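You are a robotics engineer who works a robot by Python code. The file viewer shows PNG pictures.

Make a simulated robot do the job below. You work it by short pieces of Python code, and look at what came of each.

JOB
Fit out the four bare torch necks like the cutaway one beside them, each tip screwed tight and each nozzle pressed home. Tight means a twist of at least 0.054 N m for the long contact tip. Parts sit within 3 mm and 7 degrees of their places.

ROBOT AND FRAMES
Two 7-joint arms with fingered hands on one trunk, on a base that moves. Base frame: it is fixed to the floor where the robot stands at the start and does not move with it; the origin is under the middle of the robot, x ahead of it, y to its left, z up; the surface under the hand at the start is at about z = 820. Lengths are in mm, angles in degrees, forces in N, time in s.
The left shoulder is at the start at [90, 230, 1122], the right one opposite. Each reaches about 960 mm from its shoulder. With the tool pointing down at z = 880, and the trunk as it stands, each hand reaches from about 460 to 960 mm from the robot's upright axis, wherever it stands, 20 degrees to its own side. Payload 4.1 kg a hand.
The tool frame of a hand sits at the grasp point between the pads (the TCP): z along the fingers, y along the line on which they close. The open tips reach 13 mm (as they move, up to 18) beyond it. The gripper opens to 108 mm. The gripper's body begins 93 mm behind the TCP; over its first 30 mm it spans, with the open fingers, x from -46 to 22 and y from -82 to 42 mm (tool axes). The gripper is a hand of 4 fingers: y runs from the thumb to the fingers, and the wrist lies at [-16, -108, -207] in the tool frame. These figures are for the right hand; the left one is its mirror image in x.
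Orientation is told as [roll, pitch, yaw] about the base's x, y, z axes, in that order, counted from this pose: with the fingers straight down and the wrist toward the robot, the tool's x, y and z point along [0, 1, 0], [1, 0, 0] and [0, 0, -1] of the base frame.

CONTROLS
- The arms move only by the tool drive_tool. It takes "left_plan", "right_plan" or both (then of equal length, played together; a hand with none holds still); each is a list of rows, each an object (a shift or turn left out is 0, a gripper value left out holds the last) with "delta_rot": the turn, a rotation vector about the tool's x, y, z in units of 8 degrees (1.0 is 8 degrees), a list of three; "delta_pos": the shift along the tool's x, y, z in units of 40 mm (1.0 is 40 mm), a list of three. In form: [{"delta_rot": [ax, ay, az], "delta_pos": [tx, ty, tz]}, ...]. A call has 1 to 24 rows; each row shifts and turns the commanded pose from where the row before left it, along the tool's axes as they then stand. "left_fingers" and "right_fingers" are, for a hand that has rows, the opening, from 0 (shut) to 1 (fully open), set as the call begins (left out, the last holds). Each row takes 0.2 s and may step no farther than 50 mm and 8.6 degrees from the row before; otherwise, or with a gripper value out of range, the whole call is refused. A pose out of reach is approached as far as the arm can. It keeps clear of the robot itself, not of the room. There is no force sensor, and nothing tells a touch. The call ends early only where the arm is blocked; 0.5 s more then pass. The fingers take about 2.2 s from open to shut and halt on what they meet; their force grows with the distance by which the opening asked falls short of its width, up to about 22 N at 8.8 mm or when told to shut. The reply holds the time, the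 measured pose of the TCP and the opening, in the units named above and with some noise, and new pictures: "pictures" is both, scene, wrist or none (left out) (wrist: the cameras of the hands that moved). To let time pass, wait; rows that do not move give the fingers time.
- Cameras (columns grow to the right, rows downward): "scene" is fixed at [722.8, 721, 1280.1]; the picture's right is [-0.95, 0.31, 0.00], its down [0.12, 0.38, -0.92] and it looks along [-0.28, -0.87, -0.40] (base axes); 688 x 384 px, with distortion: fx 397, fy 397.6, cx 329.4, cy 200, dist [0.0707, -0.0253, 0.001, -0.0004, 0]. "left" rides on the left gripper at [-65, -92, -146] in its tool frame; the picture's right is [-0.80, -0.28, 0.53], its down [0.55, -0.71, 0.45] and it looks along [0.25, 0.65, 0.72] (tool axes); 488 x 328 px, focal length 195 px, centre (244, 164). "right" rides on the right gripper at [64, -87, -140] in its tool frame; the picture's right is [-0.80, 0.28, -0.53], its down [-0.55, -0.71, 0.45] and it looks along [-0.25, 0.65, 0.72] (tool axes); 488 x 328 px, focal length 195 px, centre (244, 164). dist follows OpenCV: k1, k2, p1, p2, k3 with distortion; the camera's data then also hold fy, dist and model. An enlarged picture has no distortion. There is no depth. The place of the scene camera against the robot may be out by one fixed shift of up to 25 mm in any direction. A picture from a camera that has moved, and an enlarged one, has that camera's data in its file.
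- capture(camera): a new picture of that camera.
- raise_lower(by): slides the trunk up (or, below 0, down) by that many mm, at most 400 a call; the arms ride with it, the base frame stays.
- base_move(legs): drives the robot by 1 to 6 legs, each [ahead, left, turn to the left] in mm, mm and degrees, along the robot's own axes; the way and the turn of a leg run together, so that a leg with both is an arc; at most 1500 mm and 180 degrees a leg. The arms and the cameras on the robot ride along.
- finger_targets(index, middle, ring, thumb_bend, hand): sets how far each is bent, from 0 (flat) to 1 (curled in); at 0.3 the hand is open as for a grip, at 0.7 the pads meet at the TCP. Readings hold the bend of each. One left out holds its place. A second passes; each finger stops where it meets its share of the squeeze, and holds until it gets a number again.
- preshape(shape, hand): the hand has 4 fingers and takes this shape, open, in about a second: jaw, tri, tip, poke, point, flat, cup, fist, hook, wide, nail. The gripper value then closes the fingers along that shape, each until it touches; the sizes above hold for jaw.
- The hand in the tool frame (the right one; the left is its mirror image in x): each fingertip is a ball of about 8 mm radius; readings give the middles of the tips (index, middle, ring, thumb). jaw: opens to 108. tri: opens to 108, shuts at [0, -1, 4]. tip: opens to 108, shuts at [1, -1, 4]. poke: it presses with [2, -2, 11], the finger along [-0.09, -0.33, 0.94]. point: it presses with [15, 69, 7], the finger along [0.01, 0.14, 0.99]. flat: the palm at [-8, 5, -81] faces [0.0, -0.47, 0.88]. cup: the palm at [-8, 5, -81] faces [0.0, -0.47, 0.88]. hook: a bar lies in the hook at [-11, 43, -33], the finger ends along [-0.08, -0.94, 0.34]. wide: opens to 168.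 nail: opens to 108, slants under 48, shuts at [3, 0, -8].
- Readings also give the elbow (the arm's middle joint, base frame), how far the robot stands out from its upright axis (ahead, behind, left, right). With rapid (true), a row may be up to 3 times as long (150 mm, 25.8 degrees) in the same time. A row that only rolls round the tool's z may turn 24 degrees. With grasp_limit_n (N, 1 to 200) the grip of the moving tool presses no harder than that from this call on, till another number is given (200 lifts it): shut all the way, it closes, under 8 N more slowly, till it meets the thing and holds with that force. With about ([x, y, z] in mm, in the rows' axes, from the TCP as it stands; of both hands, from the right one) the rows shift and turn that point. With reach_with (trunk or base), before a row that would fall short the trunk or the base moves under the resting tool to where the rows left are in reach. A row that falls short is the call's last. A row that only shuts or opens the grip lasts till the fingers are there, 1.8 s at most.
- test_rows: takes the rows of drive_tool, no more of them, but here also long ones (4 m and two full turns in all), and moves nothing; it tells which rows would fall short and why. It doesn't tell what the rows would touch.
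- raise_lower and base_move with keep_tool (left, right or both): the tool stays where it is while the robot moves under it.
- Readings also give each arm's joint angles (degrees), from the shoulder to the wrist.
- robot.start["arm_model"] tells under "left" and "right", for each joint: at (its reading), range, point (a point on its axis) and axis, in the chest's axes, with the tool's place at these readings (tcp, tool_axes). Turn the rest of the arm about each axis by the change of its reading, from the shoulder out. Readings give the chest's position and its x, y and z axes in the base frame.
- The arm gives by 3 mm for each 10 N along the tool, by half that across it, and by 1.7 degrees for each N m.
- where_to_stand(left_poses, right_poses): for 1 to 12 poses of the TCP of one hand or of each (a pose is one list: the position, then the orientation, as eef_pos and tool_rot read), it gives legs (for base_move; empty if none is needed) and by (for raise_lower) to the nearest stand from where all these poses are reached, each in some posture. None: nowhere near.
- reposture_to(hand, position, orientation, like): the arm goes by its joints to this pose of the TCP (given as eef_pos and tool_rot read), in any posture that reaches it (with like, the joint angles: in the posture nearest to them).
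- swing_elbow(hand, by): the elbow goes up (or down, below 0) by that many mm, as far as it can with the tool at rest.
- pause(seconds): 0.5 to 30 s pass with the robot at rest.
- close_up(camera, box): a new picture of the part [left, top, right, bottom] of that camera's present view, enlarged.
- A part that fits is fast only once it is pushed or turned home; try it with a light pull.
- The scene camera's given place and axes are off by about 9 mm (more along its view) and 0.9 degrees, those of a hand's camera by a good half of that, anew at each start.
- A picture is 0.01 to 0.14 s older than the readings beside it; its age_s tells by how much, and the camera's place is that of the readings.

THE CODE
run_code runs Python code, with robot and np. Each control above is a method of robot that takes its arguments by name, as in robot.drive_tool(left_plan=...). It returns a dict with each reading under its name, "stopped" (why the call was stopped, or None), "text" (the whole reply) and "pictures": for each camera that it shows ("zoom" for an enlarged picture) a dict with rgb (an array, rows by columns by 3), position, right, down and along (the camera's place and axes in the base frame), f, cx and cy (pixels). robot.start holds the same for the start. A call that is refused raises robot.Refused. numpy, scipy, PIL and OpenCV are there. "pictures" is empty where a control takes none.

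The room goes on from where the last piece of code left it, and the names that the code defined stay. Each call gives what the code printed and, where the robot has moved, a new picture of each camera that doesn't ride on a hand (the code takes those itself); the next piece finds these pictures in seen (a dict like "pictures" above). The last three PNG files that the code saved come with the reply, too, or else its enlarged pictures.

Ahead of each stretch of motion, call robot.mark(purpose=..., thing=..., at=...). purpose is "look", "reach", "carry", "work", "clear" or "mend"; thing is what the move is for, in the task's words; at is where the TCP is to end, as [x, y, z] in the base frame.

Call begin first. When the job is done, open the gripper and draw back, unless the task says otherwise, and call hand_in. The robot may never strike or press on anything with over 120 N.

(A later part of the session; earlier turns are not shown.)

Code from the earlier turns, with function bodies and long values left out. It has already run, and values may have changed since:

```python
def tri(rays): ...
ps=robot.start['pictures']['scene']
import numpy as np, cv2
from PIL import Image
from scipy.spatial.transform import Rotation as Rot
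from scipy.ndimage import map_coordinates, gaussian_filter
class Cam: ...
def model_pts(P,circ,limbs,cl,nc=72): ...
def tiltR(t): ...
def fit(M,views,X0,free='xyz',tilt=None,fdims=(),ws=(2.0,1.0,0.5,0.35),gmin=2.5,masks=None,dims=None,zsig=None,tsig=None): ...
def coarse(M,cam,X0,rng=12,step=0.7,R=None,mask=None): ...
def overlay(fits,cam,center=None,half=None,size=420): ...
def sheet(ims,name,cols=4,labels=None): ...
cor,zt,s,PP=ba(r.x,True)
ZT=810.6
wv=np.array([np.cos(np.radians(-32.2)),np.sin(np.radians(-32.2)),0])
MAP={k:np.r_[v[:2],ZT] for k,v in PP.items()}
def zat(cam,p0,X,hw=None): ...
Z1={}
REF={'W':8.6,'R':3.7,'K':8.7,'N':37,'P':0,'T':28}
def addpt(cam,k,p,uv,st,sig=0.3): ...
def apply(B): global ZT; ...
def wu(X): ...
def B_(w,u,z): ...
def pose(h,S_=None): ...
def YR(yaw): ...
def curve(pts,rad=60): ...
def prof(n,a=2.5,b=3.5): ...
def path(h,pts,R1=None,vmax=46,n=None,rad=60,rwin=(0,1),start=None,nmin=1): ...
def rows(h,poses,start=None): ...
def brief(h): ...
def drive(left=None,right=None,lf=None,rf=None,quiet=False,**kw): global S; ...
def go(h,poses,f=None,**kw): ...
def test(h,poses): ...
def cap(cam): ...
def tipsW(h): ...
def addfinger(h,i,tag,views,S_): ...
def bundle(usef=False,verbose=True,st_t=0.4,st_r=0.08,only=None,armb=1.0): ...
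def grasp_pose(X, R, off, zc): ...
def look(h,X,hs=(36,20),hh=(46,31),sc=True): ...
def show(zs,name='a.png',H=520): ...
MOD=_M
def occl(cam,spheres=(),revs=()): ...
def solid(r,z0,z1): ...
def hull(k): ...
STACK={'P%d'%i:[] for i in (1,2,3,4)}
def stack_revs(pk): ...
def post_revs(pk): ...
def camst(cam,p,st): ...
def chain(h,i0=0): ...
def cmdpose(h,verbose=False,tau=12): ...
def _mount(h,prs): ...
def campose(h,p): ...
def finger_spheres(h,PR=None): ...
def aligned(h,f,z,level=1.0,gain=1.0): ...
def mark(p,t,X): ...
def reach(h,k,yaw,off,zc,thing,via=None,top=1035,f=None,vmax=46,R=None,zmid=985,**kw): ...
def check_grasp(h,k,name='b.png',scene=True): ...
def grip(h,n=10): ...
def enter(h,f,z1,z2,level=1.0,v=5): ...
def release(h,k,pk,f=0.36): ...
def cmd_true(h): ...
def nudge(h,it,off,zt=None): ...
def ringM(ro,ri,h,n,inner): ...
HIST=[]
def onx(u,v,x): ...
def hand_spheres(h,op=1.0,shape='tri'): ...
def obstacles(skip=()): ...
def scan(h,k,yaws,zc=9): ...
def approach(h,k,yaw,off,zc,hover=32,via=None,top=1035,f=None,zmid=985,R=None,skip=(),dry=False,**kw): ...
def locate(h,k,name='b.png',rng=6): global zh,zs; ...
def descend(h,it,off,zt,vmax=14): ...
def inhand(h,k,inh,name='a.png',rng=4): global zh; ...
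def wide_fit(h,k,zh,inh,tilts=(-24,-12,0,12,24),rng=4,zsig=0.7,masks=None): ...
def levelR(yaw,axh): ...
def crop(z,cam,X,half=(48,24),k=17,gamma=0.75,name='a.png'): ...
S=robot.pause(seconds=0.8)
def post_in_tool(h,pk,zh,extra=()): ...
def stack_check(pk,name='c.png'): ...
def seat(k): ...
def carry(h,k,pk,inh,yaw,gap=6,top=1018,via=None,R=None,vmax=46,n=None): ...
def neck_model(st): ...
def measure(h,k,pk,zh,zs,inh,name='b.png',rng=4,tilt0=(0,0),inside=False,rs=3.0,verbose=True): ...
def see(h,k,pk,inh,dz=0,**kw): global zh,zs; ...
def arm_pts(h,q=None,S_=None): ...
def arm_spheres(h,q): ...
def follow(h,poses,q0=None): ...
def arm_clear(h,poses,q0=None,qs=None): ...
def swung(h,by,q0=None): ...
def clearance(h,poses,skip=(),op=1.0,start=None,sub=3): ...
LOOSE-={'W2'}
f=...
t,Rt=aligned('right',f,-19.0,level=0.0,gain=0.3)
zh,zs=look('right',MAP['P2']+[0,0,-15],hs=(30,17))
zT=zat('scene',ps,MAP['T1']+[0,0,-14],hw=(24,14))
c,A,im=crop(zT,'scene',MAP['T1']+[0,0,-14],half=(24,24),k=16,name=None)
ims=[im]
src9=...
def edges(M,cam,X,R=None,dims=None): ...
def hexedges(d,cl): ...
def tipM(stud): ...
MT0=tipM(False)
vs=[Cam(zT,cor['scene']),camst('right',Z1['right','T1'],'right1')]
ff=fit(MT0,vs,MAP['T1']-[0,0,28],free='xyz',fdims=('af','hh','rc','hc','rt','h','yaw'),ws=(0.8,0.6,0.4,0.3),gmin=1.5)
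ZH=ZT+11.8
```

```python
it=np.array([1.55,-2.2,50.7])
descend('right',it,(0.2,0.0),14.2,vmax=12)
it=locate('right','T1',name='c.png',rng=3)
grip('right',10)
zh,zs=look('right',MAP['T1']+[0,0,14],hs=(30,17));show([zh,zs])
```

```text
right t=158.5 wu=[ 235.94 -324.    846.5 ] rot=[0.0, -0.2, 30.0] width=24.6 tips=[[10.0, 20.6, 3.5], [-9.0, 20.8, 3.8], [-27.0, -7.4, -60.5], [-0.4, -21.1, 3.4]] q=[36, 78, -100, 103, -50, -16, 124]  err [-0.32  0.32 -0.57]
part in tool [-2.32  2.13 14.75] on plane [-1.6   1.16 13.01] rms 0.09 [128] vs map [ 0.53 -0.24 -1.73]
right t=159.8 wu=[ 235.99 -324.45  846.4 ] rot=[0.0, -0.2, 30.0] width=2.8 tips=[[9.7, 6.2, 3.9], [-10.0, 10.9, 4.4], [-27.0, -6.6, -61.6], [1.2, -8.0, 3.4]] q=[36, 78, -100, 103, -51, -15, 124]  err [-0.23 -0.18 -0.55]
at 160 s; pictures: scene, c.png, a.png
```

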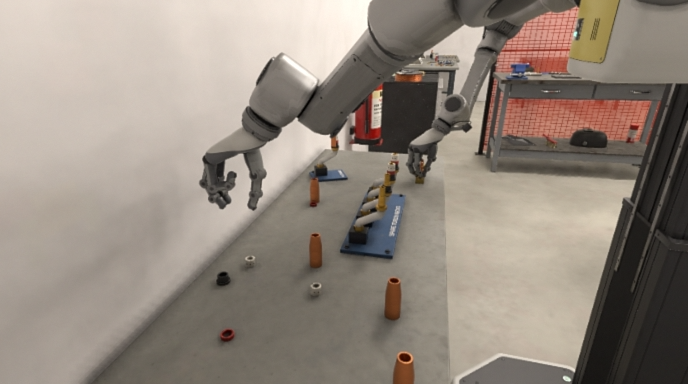

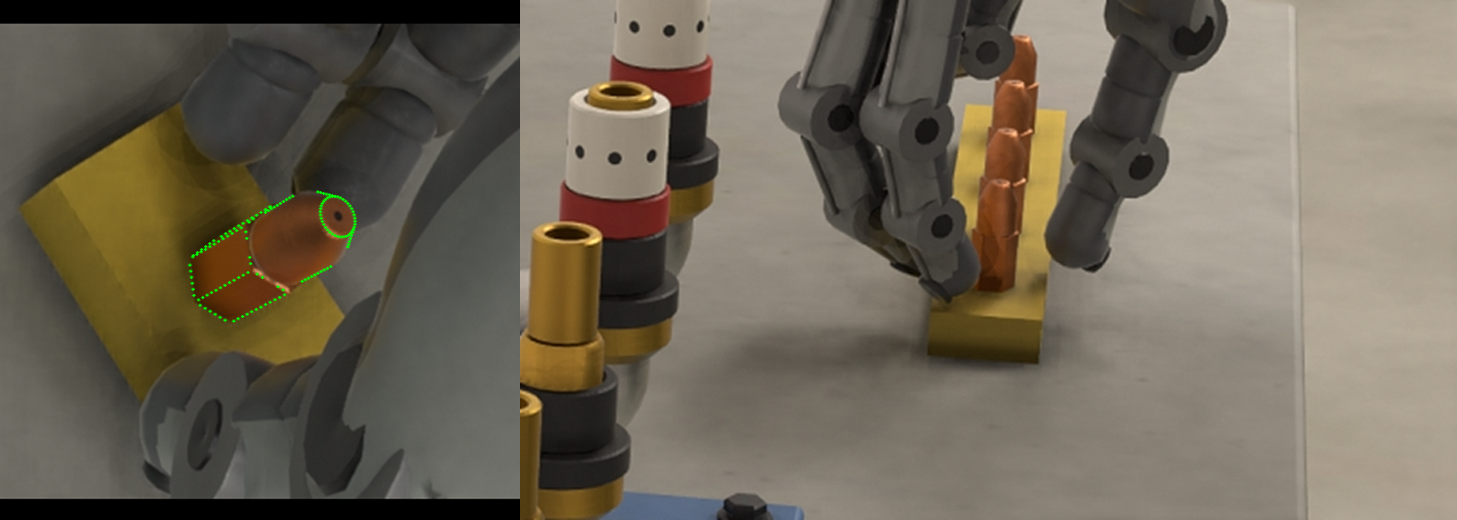

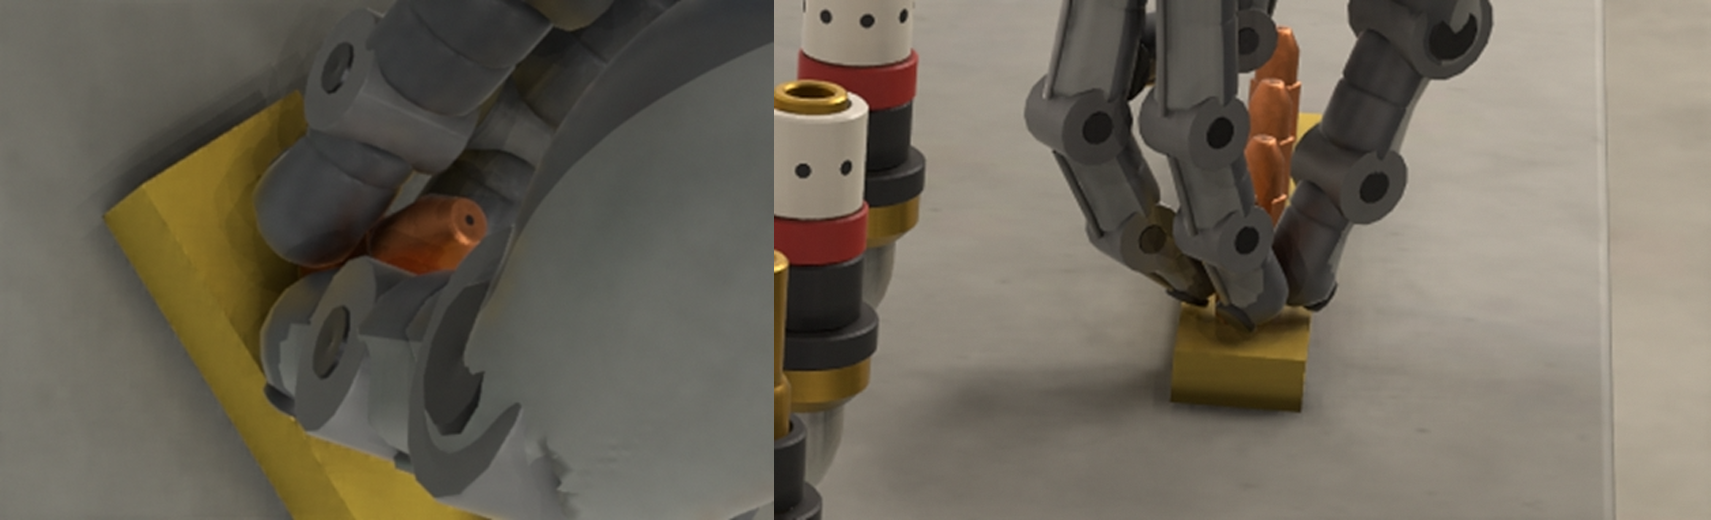

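```python
P,R=cmdpose('right');mark('carry','contact tip into the first torch neck',MAP['P1']+[0,0,22])
go('right',path('right',[P+[0,0,42]],R,vmax=12))
zh,zs=look('right',MAP['T1']+[0,0,48],hs=(30,17));show([zh,zs])
```

```text
right t=161.7 wu=[ 235.94 -324.    888.5 ] rot=[-0.1, -0.2, 30.0] width=3.8 tips=[[9.7, 6.2, 3.9], [-8.2, 10.6, 3.9], [-27.2, -4.8, -70.9], [1.2, -8.0, 3.4]] q=[43, 83, -106, 109, -46, -17, 122]  err [-0.26  0.27 -0.34]
at 162 s; pictures: scene, a.png
```

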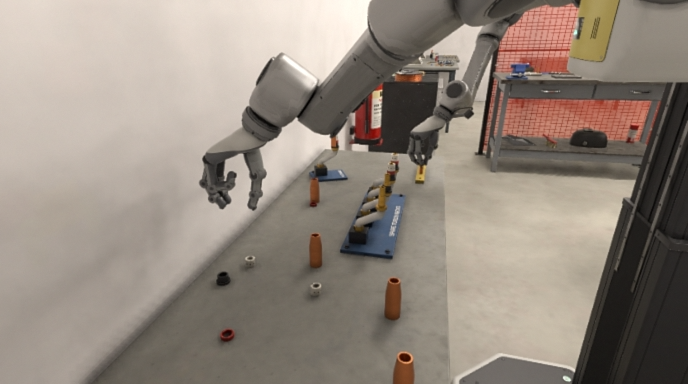

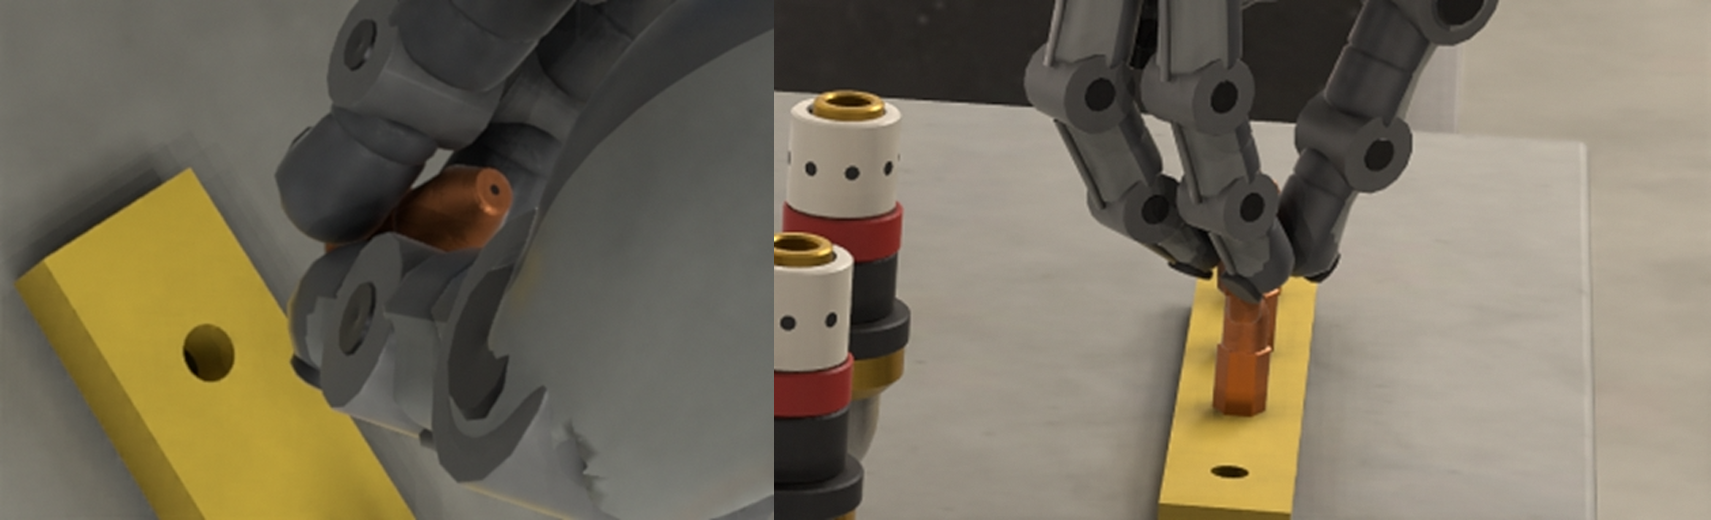

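```python
LOOSE-={'T1'}
inh=np.array([-1.5,1.5,14.2])
carry('right','T','P1',inh,0,gap=18)
zh,zs=look('right',MAP['P1']+[0,0,16],hs=(30,17));show([zh,zs])
P,R=cmdpose('right')
pp=[(P,YR(y)) for y in range(20,281,20)];print(test('right',pp));print(arm_clear('right',pp));print(np.round(follow('right',pp)))
```

```text
clear [('P1', (20.1, 12)), ('T2', (33.6, 34)), ('P2', (67.0, 0)), ('T3', (70.3, 34)), ('arm:T4', (196.8, 0))] every row is in reach 11
right t=164.4 wu=[ 303.89 -112.7  1005.8 ] rot=[0.2, 0.1, -0.2] width=3.8 tips=[[9.7, 6.2, 3.9], [-8.6, 9.5, 4.1], [-27.2, -4.8, -70.9], [1.2, -8.0, 3.4]] q=[75, 56, -117, 137, 12, -76, 123]  err [-1.04  0.89  1.79]
every row is in reach
right fingertips at the last pose, as now bent (base frame): [[203.0, -267.0, 1000.0], [185.0, -264.0, 1000.0], [174.0, -243.0, 1075.0], [201.0, -251.0, 1001.0]]
([('wall', 171.8), ('cut', 177.6), ('P2', 193.3)], array([ 110.,   19., -137.,  102.,  -82.,   62.,   -9.]))
[[  77.   61. -121.  134.    4.  -57.  109.]
 [  79.   64. -124.  130.   -0.  -37.   95.]
 [  84.   64. -127.  124.   -2.  -17.   83.]
 [  88.   62. -131.  116.   -5.    2.   73.]
 [  91.   57. -134.  108.   -9.   19.   65.]
 [  93.   52. -134.  101.  -14.   35.   57.]
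 [  94.   47. -135.   94.  -19.   47.   47.]
 [  96.   41. -135.   89.  -25.   57.   38.]
 [  97.   36. -135.   86.  -32.   64.   28.]
 [  99.   31. -135.   86.  -40.   69.   18.]
 [ 102.   27. -135.   87.  -49.   70.    9.]
 [ 105.   24. -136.   91.  -59.   69.    1.]
 [ 108.   21. -136.   96.  -70.   66.   -5.]
 [ 110.   19. -137.  102.  -82.   62.   -9.]]
at 164 s; pictures: scene, a.png
```

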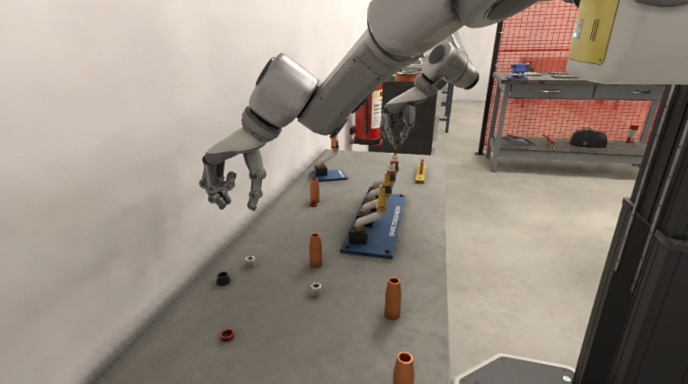

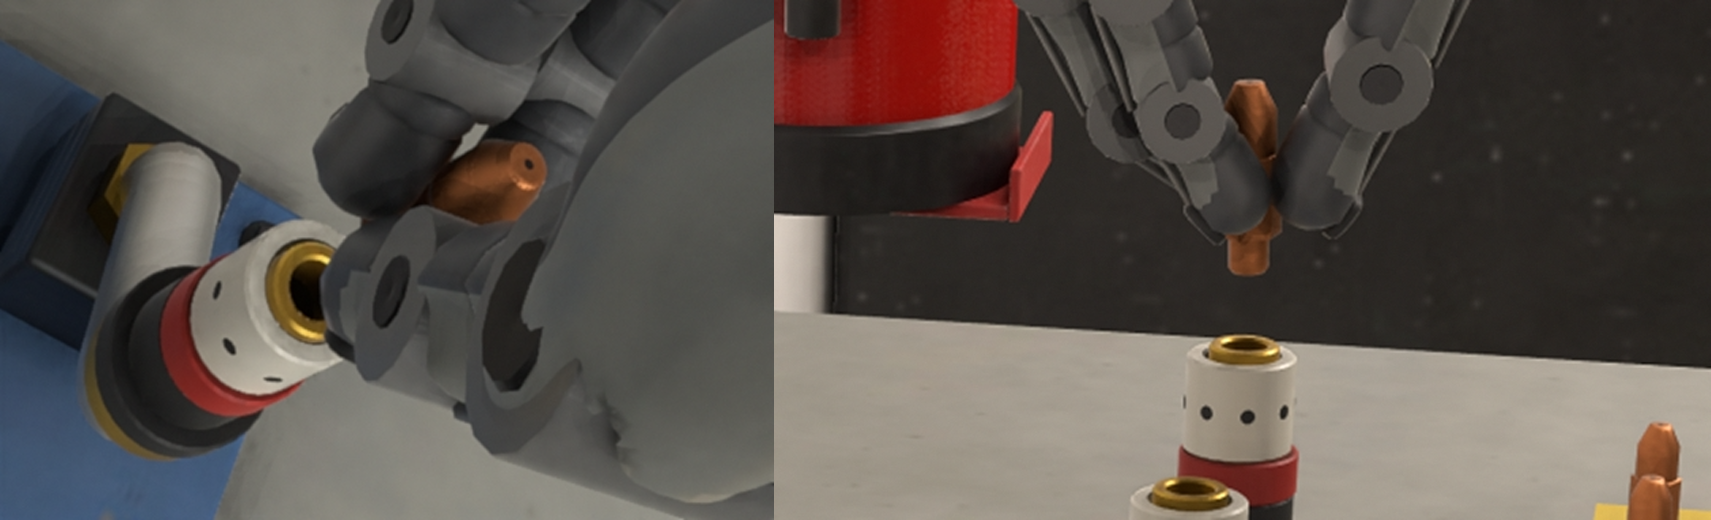

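```python
MT=tipM(True);MT['dims']=dict(MT0['dims'],ls=7.0,rs=3.75,yaw=0.);MOD['T']=MT
def hull(k):
    d=MOD[k]['dims']
    if k=='K': return [(0,-.5),(d['rf']+.7,-.5),(d['rf']+.7,d['hf']+.7),(d['ro']+.7,d['hf']+.7),(d['ro']+.7,d['h']+.7),(0,d['h']+.7)]
    if k=='T': return [(0,-7.5),(4.3,-7.5),(4.3,-0.5),(6.5,-0.5),(6.5,24),(3.2,28.6),(0,28.6)]
    return solid(d['ro']+.7,-.5,d['h']+.7)
cs=Cam(zs,cor['scene']);P,R=campose('right',zh);ms=occl(cs,[(c,r-0.8) for c,r in finger_spheres('right',(P,R))])
X0=P+R@inh;uv,s=coarse(MT,cs,X0,rng=4,step=0.3,mask=ms);o,d=cs.ray(*uv)
f2=fit(MT,[cs],o+d*np.linalg.norm(X0-o),free='xzt',fdims=('ls','rs'),masks=[ms],ws=(1,0.7,0.5,0.35),tsig=1.0,gmin=1.8);print(wu(f2['X']-MAP['P1']),f2['tilt'],f2['dims'],f2['n'])
sheet([overlay([f2],cs,half=24,size=800)],'a.png')
```

```text
[ 0.62  2.12 21.91] [1.28 1.91] {'af': np.float64(5.18698734428577), 'hh': 14.9, 'rc': np.float64(5.022558019272339), 'hc': np.float64(23.199543371710362), 'rt': np.float64(2.616534794027836), 'h': np.float64(28.074655062303357), 'rs': np.float64(3.465556984486169), 'ls': np.float64(7.003327952524639), 'yaw': 0.0} [106]
at 164 s; pictures: a.png
```

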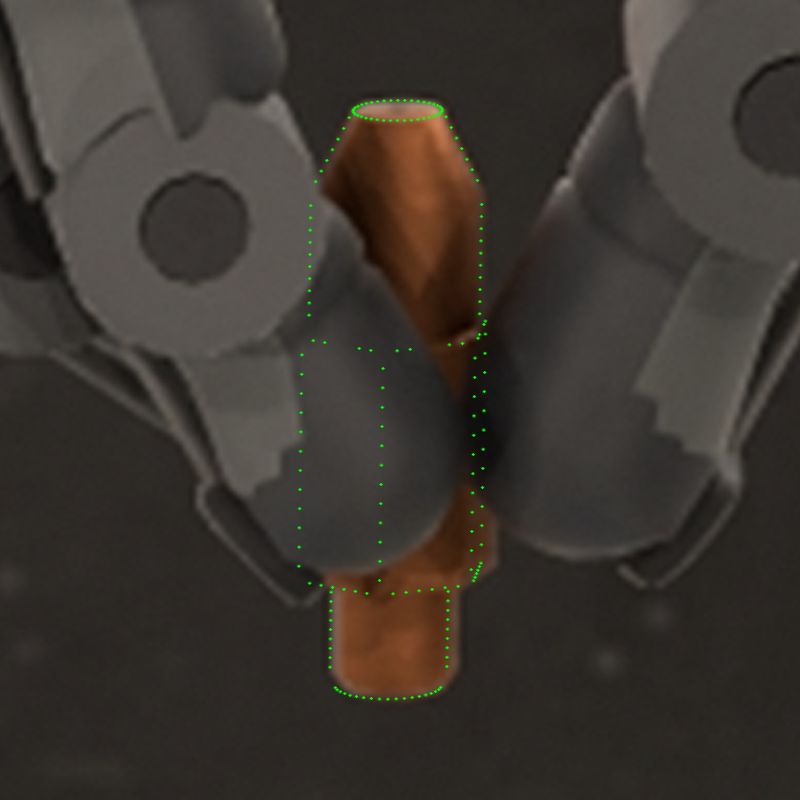

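```python
MT=tipM(True);MT.pop('extra');MT['dims']=dict(MT0['dims'],ls=7.0,rs=3.8,yaw=0.)
MT['prof']=lambda d:[(0,-d['ls']),(d['rs']-0.6,-d['ls']+0.1),(d['rs'],-d['ls']+1.0),(d['rs'],0),(5.6,0),(5.6,d['hh']),(d['rc'],d['hh']),(d['rc'],d['hc']),(d['rt'],d['h']),(0.5,d['h']),(0,d['h'])]
MT['limbs']=[(6,7,10),(7,8,8),(2,3,16)];MOD['T']=MT
src10=r'''
def tip_measure(h,pk,inh,axh=None,name='b.png',rng=3.5,lean0=None,look_=True,stud=True):
    """top of the tip from both cameras, lean across the scene view from the scene camera"""
    global zh,zs
    Pc,Rc=cmdpose(h)
    if look_: zh,zs=look(h,(Pc+Rc@inh+[0,0,10]+MAP[pk])/2+[0,0,-2],hh=(58,39),hs=(30,17))
    P,R=campose(h,zh);ch=Cam(zh,cor[h]);cs=Cam(zs,cor['scene']);sp=finger_spheres(h,(P,R));M=MOD['T'];H=M['dims']['h']
    a0=R@(axh if axh is not None else np.array([0,0,-1.]));t0=np.degrees([-a0[1],a0[0]]);X0=P+R@inh
    NM=neck_model([k for k in STACK[pk] if k!='T']);mn=occl(ch,sp,[(hull('T'),X0,tiltR(t0))])
    uv,s=coarse(NM,ch,MAP[pk],rng=4,step=0.3,mask=mn)
    fn=fit(NM,[ch],ch.onz(*uv,MAP[pk][2]),free='xyz',ws=(1.0,0.6,0.4,0.3),masks=[mn],gmin=1.8,zsig=0.15);fn['col']=(255,0,255);dd=fn['X']-MAP[pk]
    top0=ch.proj(X0+a0*H);sc=ch.scale(X0+a0*H);q=darkspot2(zh,top0,rng*sc,sc)
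    ch2=Cam(zh,cor[h]);ch2.o=ch2.o-dd
    ms0=occl(cs,[(c-dd,r-0.6) for c,r in sp],[r for qq in STACK if int(qq[1])>=int(pk[1]) for r in post_revs(qq)])
    ms=ms0 if stud else (lambda uv,W,ids: ms0(uv,W,ids)&(W[:,2]>X0[2]+8))
    o,d=ch2.ray(*q);T0=o+d*np.linalg.norm(X0+a0*H-dd-o);Xa=T0-a0*H
    uv,s=coarse(M,cs,Xa,rng=3,step=0.25,mask=ms,R=tiltR(t0));o,d=cs.ray(*uv)
    f2=fit(M,[cs],o+d*np.linalg.norm(Xa-o),free='xzt' if stud else 'xz',masks=[ms],ws=(1.2,0.8,0.5,0.35),tilt=t0,tsig=0.5,gmin=1.8);a2=tiltR(f2['tilt'])[:,2]
    top,e=tri([cs.ray(*cs.proj(f2['X']+a2*H)),ch2.ray(*q)])
    v=top-cs.o;sr=np.cross(v,[0,0,1.]);sr/=np.linalg.norm(sr);top=top+sr*((f2['X']+a2*H-top)@sr)-0.13*wv
    # lean across the scene's line of sight
    n=np.cross(cs.ray(*cs.proj(f2['X']+a2*H))[1],cs.ray(*cs.proj(f2['X']))[1]);n/=np.linalg.norm(n)
    f=dict(top=top,n=n,R=R,Rc=Rc,dd=dd,f2=f2,toph=R.T@(top+dd-P))
    sheet([mark_px(overlay([fn],ch,center=(top+dd+fn['X'])/2,half=40,size=680),ch,(top+dd+fn['X'])/2,40,680,q,fn['X']),overlay([f2],cs,center=(top+MAP[pk])/2+[0,0,-3],half=34,size=680)],name)
    print(' top-post',wu(top-MAP[pk]),'scene lean w',round(float(np.degrees(a2@wv)),2),'n',f2['n'],'rms',round(f2['rms'],2),'gap',round(e[0]*2,2),'neck',wu(dd),fn['n'],round(fn['rms'],2),'top in hand',f['toph'])
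    HIST.append((h,'T',pk,zh,zs,f));return f
def darkspot2(p,uv,r,sc):
    im=np.asarray(p['rgb']).astype(float);g=im[...,0]
    a=gaussian_filter(g,0.3*sc);b=gaussian_filter(g,1.0*sc);cop=gaussian_filter(im[...,0]-im[...,2],1.2*sc)
    yy,xx=np.mgrid[:g.shape[0],:g.shape[1]];ring=np.min([np.roll(a,(int(round(1.2*sc*np.sin(t))),int(round(1.2*sc*np.cos(t)))),(0,1)) for t in np.arange(0,6.28,0.785)],0)
    d=(ring-a)*(cop>15)*(np.hypot(xx-uv[0],yy-uv[1])<r);j,i=np.unravel_index(np.argmax(d),d.shape)
    w=np.clip((b-a)-0.4*(b-a)[j,i],0,None)*(np.hypot(yy-j,xx-i)<0.9*sc)
    return np.array([(w*xx).sum()/w.sum()+0.5,(w*yy).sum()/w.sum()+0.5])
def mark_px(im,cam,center,half,size,q,Xs):
    k=size/(2*half*cam.scale(Xs));u=(q-cam.proj(center))*k+size/2;cv2.circle(im,(int(u[0]),int(u[1])),9,(0,255,0),1,cv2.LINE_AA);return im
'''
open('tip.py','w').write(src10);exec(src10)
fA=tip_measure('right','P1',inh)
```

```text
top-post [ 1.94 -0.7  49.34] scene lean w 3.19 n [102] rms 0.08 gap 0.11 neck [ 0.46  0.76 -2.13] [332] 0.17 top in hand [ -4.14   4.97 -12.89]
at 164 s; pictures: b.png
```

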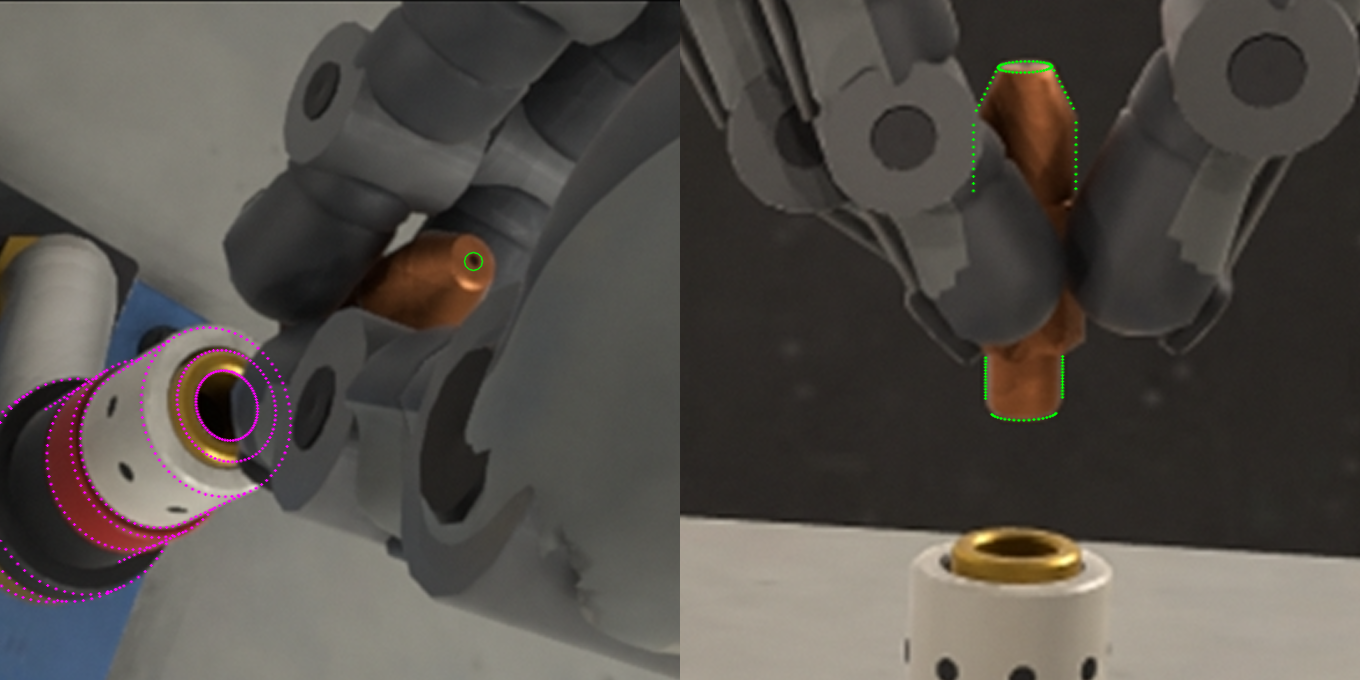

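```python
import os
import inspect
import types
G=dict(globals())
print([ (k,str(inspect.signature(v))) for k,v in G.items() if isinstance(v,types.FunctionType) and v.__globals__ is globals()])
print(brief('right'));print(brief('left'))
fA=tip_measure('right','P1',inh)
```

```text
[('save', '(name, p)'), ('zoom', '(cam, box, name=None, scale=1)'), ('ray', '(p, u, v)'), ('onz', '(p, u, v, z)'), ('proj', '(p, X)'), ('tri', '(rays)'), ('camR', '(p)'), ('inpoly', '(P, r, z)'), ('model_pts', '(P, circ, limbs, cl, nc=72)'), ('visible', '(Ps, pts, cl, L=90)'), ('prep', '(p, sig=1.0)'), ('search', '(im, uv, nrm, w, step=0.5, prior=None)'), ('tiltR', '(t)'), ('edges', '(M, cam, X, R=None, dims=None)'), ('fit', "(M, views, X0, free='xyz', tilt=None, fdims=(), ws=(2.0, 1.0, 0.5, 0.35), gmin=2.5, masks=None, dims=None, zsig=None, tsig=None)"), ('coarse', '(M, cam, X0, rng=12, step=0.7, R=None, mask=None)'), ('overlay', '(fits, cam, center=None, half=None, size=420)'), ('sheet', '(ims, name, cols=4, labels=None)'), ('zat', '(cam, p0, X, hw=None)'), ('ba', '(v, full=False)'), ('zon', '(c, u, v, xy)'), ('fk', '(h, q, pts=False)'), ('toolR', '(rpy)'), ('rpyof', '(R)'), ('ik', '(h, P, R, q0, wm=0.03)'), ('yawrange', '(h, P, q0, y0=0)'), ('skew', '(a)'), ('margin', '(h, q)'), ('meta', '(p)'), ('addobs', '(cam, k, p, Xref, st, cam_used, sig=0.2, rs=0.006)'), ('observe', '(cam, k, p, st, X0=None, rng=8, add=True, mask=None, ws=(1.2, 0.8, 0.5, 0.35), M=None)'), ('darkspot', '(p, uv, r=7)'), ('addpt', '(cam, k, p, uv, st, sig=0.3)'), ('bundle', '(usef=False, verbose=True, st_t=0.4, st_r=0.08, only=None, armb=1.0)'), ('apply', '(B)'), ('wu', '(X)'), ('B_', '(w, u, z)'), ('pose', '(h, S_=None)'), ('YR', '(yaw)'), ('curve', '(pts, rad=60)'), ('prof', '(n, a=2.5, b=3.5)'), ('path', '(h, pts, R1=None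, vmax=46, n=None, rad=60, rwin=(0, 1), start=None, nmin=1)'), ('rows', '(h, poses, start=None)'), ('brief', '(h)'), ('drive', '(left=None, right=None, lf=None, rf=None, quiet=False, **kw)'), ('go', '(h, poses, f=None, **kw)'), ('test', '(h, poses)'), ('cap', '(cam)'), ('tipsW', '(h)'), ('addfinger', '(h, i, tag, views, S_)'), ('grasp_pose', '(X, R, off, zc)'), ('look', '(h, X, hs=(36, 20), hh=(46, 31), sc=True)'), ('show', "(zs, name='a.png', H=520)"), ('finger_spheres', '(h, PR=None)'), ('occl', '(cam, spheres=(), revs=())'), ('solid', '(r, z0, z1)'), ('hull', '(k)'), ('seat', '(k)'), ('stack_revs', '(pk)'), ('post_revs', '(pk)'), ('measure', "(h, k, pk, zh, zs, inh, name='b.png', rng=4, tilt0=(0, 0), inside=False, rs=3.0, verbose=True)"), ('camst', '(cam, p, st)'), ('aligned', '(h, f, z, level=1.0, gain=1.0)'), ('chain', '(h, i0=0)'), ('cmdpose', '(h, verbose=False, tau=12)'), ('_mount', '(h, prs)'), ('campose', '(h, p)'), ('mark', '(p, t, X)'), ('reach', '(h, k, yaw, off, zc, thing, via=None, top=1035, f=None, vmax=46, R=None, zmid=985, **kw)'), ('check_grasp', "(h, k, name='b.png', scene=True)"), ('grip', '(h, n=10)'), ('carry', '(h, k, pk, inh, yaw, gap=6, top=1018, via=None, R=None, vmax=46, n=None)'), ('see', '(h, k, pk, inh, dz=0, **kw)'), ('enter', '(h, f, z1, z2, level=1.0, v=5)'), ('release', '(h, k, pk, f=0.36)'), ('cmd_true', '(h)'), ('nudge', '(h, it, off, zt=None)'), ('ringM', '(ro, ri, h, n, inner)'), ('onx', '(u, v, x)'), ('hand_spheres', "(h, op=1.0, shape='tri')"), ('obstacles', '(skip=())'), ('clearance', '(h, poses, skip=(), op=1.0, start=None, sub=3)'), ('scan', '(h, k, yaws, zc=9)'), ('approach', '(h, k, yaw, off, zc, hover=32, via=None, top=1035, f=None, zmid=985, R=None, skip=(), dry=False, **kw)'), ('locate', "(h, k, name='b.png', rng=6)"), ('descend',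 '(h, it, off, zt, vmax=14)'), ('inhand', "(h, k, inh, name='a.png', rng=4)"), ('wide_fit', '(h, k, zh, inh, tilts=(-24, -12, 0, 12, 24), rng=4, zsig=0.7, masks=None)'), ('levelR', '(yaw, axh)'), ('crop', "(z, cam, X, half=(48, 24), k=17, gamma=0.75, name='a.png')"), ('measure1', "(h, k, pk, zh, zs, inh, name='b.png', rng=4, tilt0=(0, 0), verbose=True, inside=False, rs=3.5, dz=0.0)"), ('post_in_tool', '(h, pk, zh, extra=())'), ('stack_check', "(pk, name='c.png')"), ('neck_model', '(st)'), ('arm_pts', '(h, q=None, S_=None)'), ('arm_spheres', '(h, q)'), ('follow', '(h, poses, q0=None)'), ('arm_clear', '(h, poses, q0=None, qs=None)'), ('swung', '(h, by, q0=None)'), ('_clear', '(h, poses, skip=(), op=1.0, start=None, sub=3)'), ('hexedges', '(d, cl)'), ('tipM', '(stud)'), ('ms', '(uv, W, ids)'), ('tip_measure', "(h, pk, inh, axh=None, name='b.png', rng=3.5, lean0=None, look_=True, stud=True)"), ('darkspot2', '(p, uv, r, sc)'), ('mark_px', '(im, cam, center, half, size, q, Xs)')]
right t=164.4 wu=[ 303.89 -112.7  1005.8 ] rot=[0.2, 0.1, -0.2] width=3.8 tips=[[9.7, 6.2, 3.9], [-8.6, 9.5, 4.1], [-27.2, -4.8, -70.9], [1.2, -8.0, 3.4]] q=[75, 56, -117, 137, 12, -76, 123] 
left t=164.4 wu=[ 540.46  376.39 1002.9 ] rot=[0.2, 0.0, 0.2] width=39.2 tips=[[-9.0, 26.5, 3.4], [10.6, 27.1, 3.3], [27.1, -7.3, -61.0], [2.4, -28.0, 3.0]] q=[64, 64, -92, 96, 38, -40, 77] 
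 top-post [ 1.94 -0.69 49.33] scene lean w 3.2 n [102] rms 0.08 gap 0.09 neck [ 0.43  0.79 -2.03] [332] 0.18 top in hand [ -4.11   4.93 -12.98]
at 164 s; pictures: b.png
```

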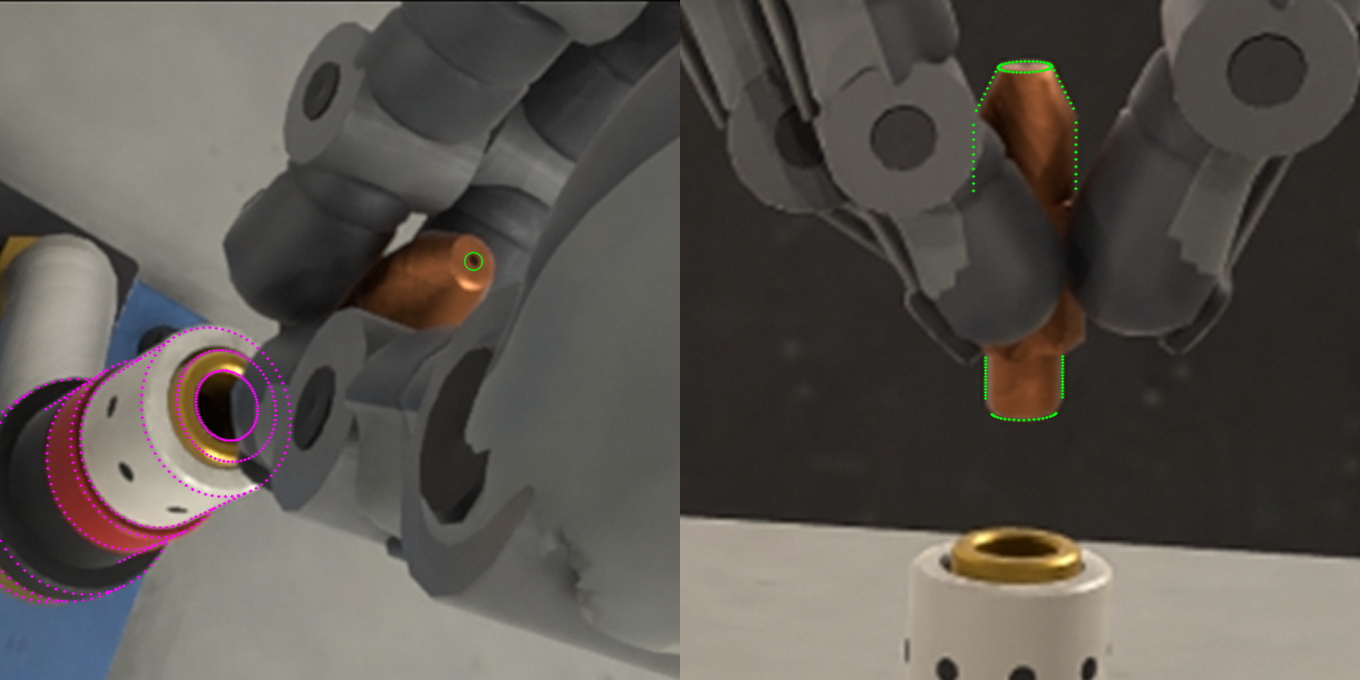

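```python
def spin(h,C,ang,dz=0.,step=8.3,start=None,Rfix=None,dxy=None,n=None):
    """turn about the upright through C by ang (deg, + = anticlockwise from above)"""
    P,R=start or cmdpose(h)
    if n is None:
        n=1
        while np.diff(np.r_[0,prof(n,1.5,2)]).max()*abs(ang)>step: n+=1
    out=[];rv=np.zeros(3) if Rfix is None else Rot.from_matrix(Rfix).as_rotvec()
    for t in prof(n,1.5,2):
        Q=Rot.from_rotvec([0,0,np.radians(ang*t)]).as_matrix()@Rot.from_rotvec(rv*t).as_matrix()
        out.append((C+Q@(P-C)+[0,0,dz*t]+(0 if dxy is None else np.array(dxy)*t),Q@R))
    return out
Pc,Rc=cmdpose('right')
C=Pc+Rc@np.array([-2.5,3.4,14.5])
pp=spin('right',C,90)
print(len(pp),test('right',pp)[:300]);print(clearance('right',pp,op=0.1,start=cmdpose('right')))
mark('carry','contact tip to the first neck',pp[-1][0])
go('right',pp)
fB=tip_measure('right','P1',np.array([-2.5,3.4,14.8]),axh=np.array([-0.06,0.055,-1]))
```

```text
13 every row is in reach
right fingertips at the last pose, as now bent (base frame): [[190.0, -254.0, 1000.0], [208.0, -260.0, 1000.0], [215.0, -282.0, 1075.0], [190.0, -270.0, 1001.0]]
[('P1', (19.7, 12)), ('P2', (56.9, 15)), ('P1n', (72.4, 12)), ('P2n', (94.2, 0)), ('arm:P1', (210.0, 0))]
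right t=167.5 wu=[ 305.83 -119.16 1003.7 ] rot=[-0.1, -0.1, 90.2] width=3.0 tips=[[10.7, 6.4, 4.2], [-8.6, 9.5, 4.1], [-27.2, -4.8, -70.9], [1.2, -8.0, 3.4]] q=[89, 60, -132, 112, -8, 12, 68]  err [ 0.07  0.3  -0.39]
 top-post [-0.8   1.09 47.07] scene lean w -0.02 n [41] rms 0.19 gap 0.26 neck [ 2.49  2.39 -0.6 ] [317] 0.15 top in hand [ -2.81   4.65 -13.56]
at 167 s; pictures: scene, b.png
```

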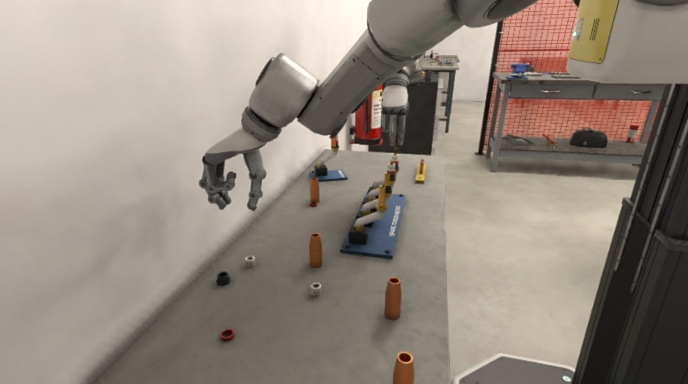

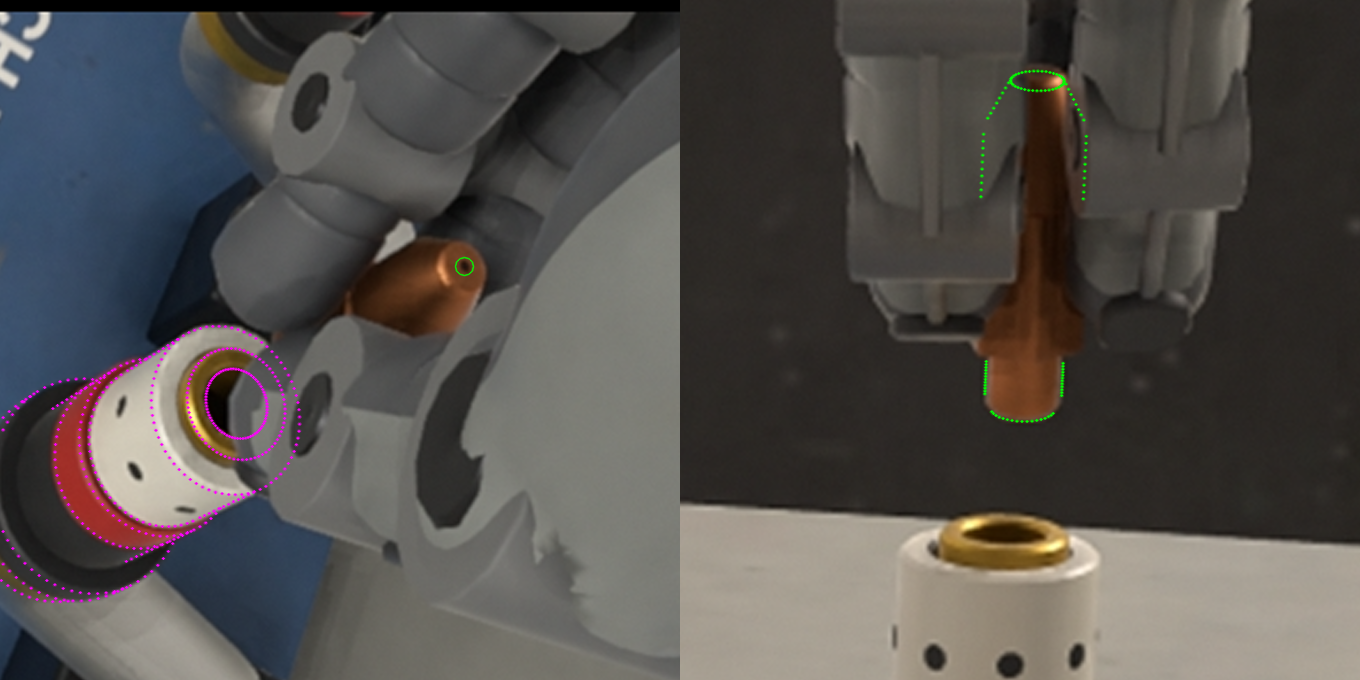

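```python
axh=np.array([0.0,np.sin(np.radians(2.8)),-1]);axh/=np.linalg.norm(axh)
Pc,Rc=cmdpose('right')
toph=fB['toph'];inh=toph-axh*28
a=Rc@axh;Rfix=Rot.from_rotvec(np.cross(a,[0,0,1.])).as_matrix()
C=Pc+Rc@inh
pp=spin('right',C,90,Rfix=Rfix,dz=-5,dxy=0.8*wv)
print(inh,len(pp),test('right',pp)[:24],clearance('right',pp,op=0.1,start=cmdpose('right'))[:3])
mark('carry','contact tip to the first neck',pp[-1][0])
go('right',pp)
fC=tip_measure('right','P1',inh,axh=axh)
```

```text
[-2.81  3.28 14.41] 13 every row is in reach
ri [('P1', (14.9, 12)), ('P2', (55.4, 15)), ('P1n', (67.5, 34))]
right t=170.6 wu=[ 312.24 -118.07  999.9 ] rot=[0.3, -2.8, -179.8] width=2.1 tips=[[10.7, 6.4, 4.2], [-8.6, 9.5, 4.1], [-27.2, -4.8, -70.9], [1.2, -8.0, 3.4]] q=[92, 38, -127, 81, -38, 72, 30]  err [-1.11  0.89  1.03]
 top-post [ 0.48 -1.76 43.  ] scene lean w -1.17 n [106] rms 0.1 gap 0.29 neck [-2.06  4.2  -2.15] [294] 0.15 top in hand [ -2.64   4.75 -13.79]
at 171 s; pictures: scene, b.png
```

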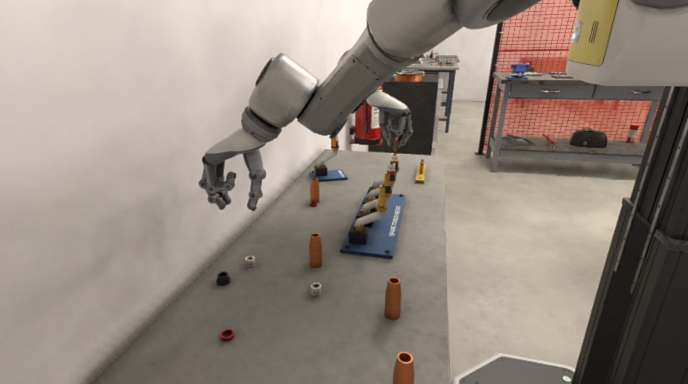

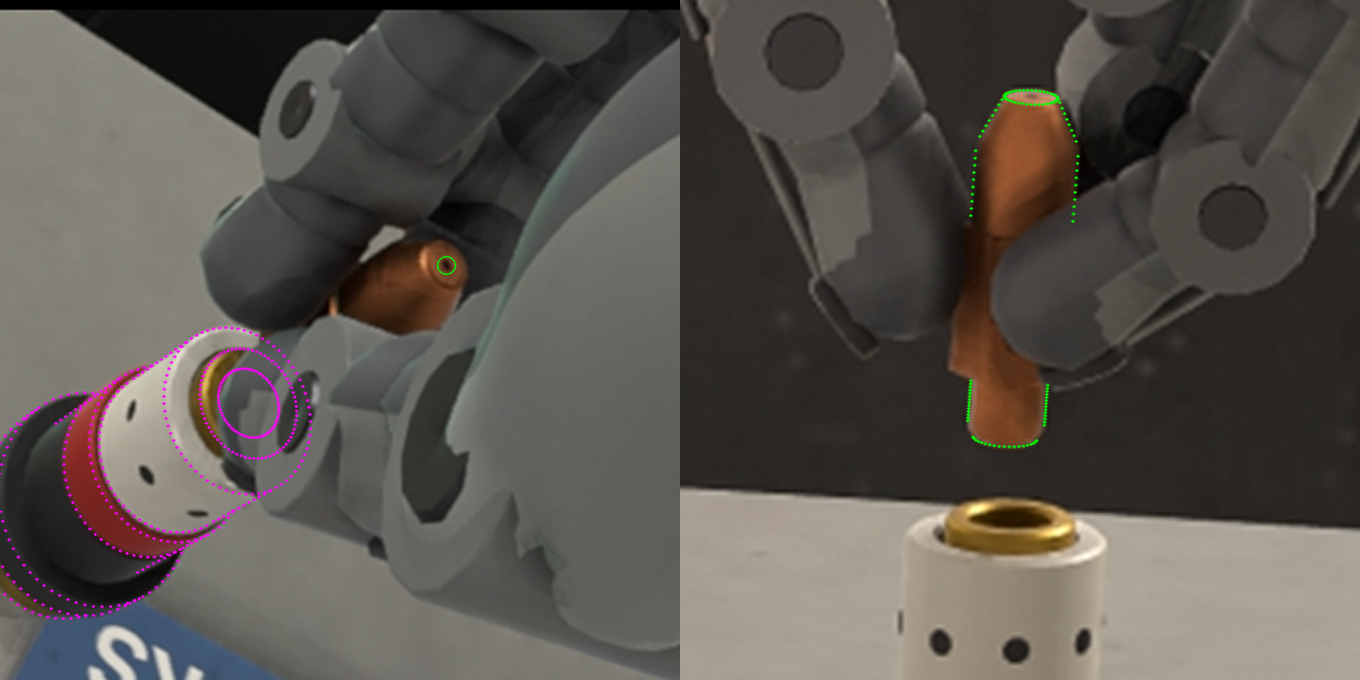

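```python
def tip_state(f,pk,axh_prior):
    """axis (up) and stud end against the post, from the scene lean and the prior for the other lean"""
    a=f['Rc']@axh_prior;n=f['n'];a=a-n*(a@n);a/=np.linalg.norm(a)
    end=f['top']-a*35-MAP[pk]
    print(' axis lean (w,u)',np.degrees(wu(a)[:2]),'stud end - post',wu(end))
    return a,end,f['Rc'].T@a
def tip_align(h,f,a,end,z,gain=1.0,level=1.0):
    Pc,Rc=cmdpose(h);E=Pc+Rc@(f['toph']-(Rc.T@a)*35)
    Q=Rot.from_rotvec(np.cross(a,[0,0,1.])*level).as_matrix()
    t=E+Q@(Pc-E)+np.r_[-end[:2]*gain,z-end[2]]
    return t,Q@Rc
a,end,axh=tip_state(fC,'P1',axh)
t,R=tip_align('right',fC,a,end,2.0,gain=0.85)
mark('carry','contact tip into the first neck',t)
go('right',path('right',[t],R,vmax=4,start=cmdpose('right')))
inh=fC['toph']-axh*28
fD=tip_measure('right','P1',inh,axh=axh);a,end,axh=tip_state(fD,'P1',axh)
```

```text
axis lean (w,u) [-1.04 -0.07] stud end - post [ 1.11 -1.72  8.  ]
right t=171.8 wu=[ 312.3  -116.85  992.6 ] rot=[0.3, -3.9, -179.8] width=3.0 tips=[[9.4, 5.1, 3.8], [-8.6, 9.5, 4.1], [-27.2, -4.8, -70.9], [1.2, -8.0, 3.4]] q=[91, 37, -127, 79, -38, 74, 30]  err [-0.4   0.55 -0.28]
 top-post [ 0.97 -0.07 37.83] scene lean w -0.34 n [95] rms 0.1 gap 0.53 neck [-2.87  3.41 -2.11] [266] 0.15 top in hand [ -2.97   4.83 -13.58]
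 axis lean (w,u) [-0.21 -0.  ] stud end - post [ 1.1  -0.07  2.83]
at 172 s; pictures: scene, b.png
```

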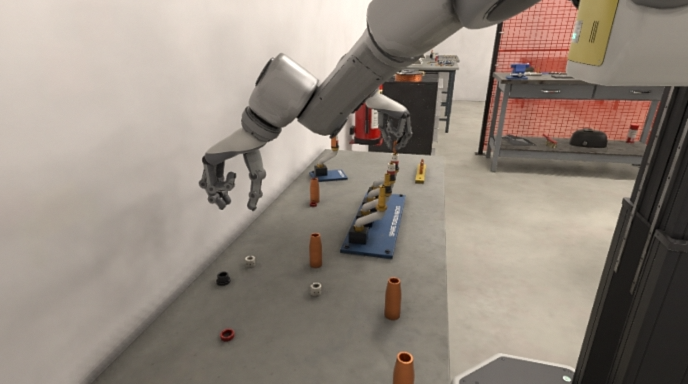

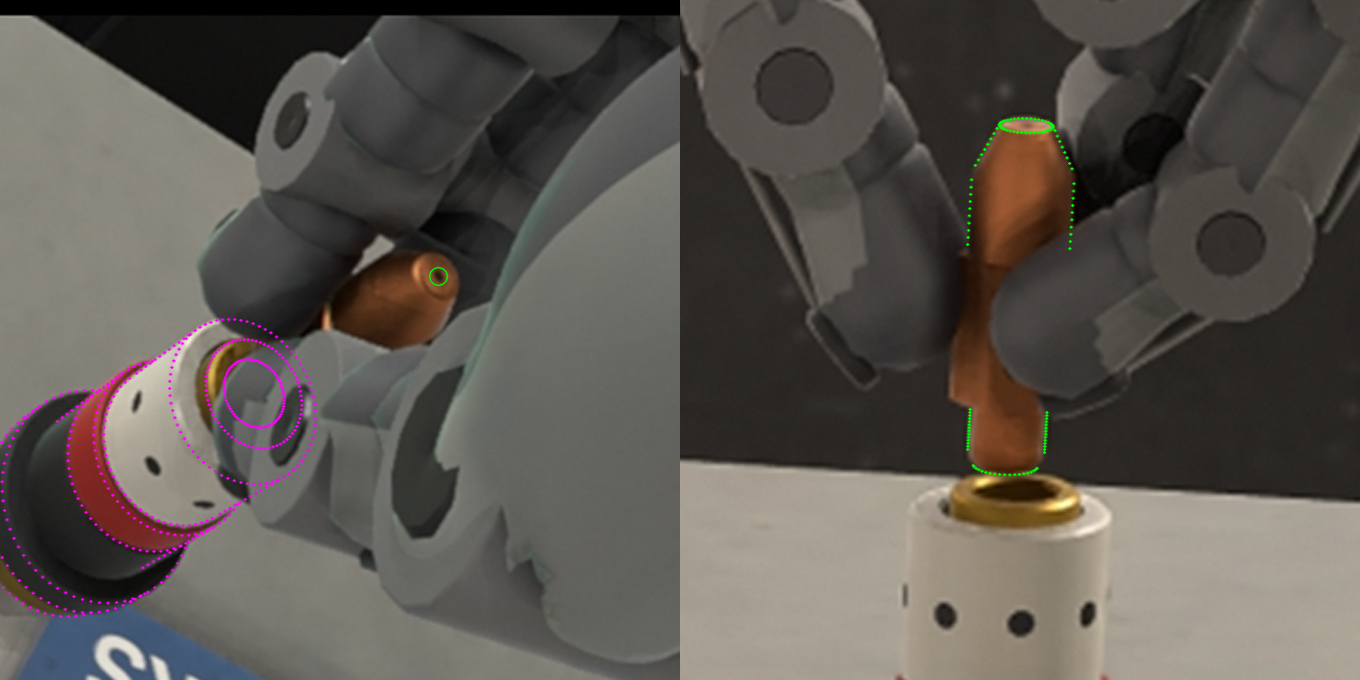

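```python
t,R=tip_align('right',fD,a,end,0.8,gain=0.9,level=0)
mark('carry','contact tip into the first neck',t)
go('right',path('right',[t],R,vmax=2,start=cmdpose('right')))
inh=fD['toph']-axh*28
fD=tip_measure('right','P1',inh,axh=axh,stud=False);a,end,axh=tip_state(fD,'P1',axh)
```

```text
right t=172.7 wu=[ 311.75 -115.79  992.8 ] rot=[0.2, -3.9, -179.8] width=3.4 tips=[[10.0, 5.7, 3.7], [-8.6, 9.5, 4.1], [-27.2, -4.8, -70.9], [1.4, -8.6, 2.0]] q=[90, 37, -127, 79, -38, 73, 30]  err [0.07 1.49 1.98]
 top-post [-0.22 -0.32 35.18] scene lean w -0.28 n [61] rms 0.13 gap 0.46 neck [-0.31  5.96 -1.84] [264] 0.14 top in hand [ -2.58   4.97 -13.5 ]
 axis lean (w,u) [-0.28  0.  ] stud end - post [-0.05 -0.32  0.18]
at 173 s; pictures: scene, b.png
```

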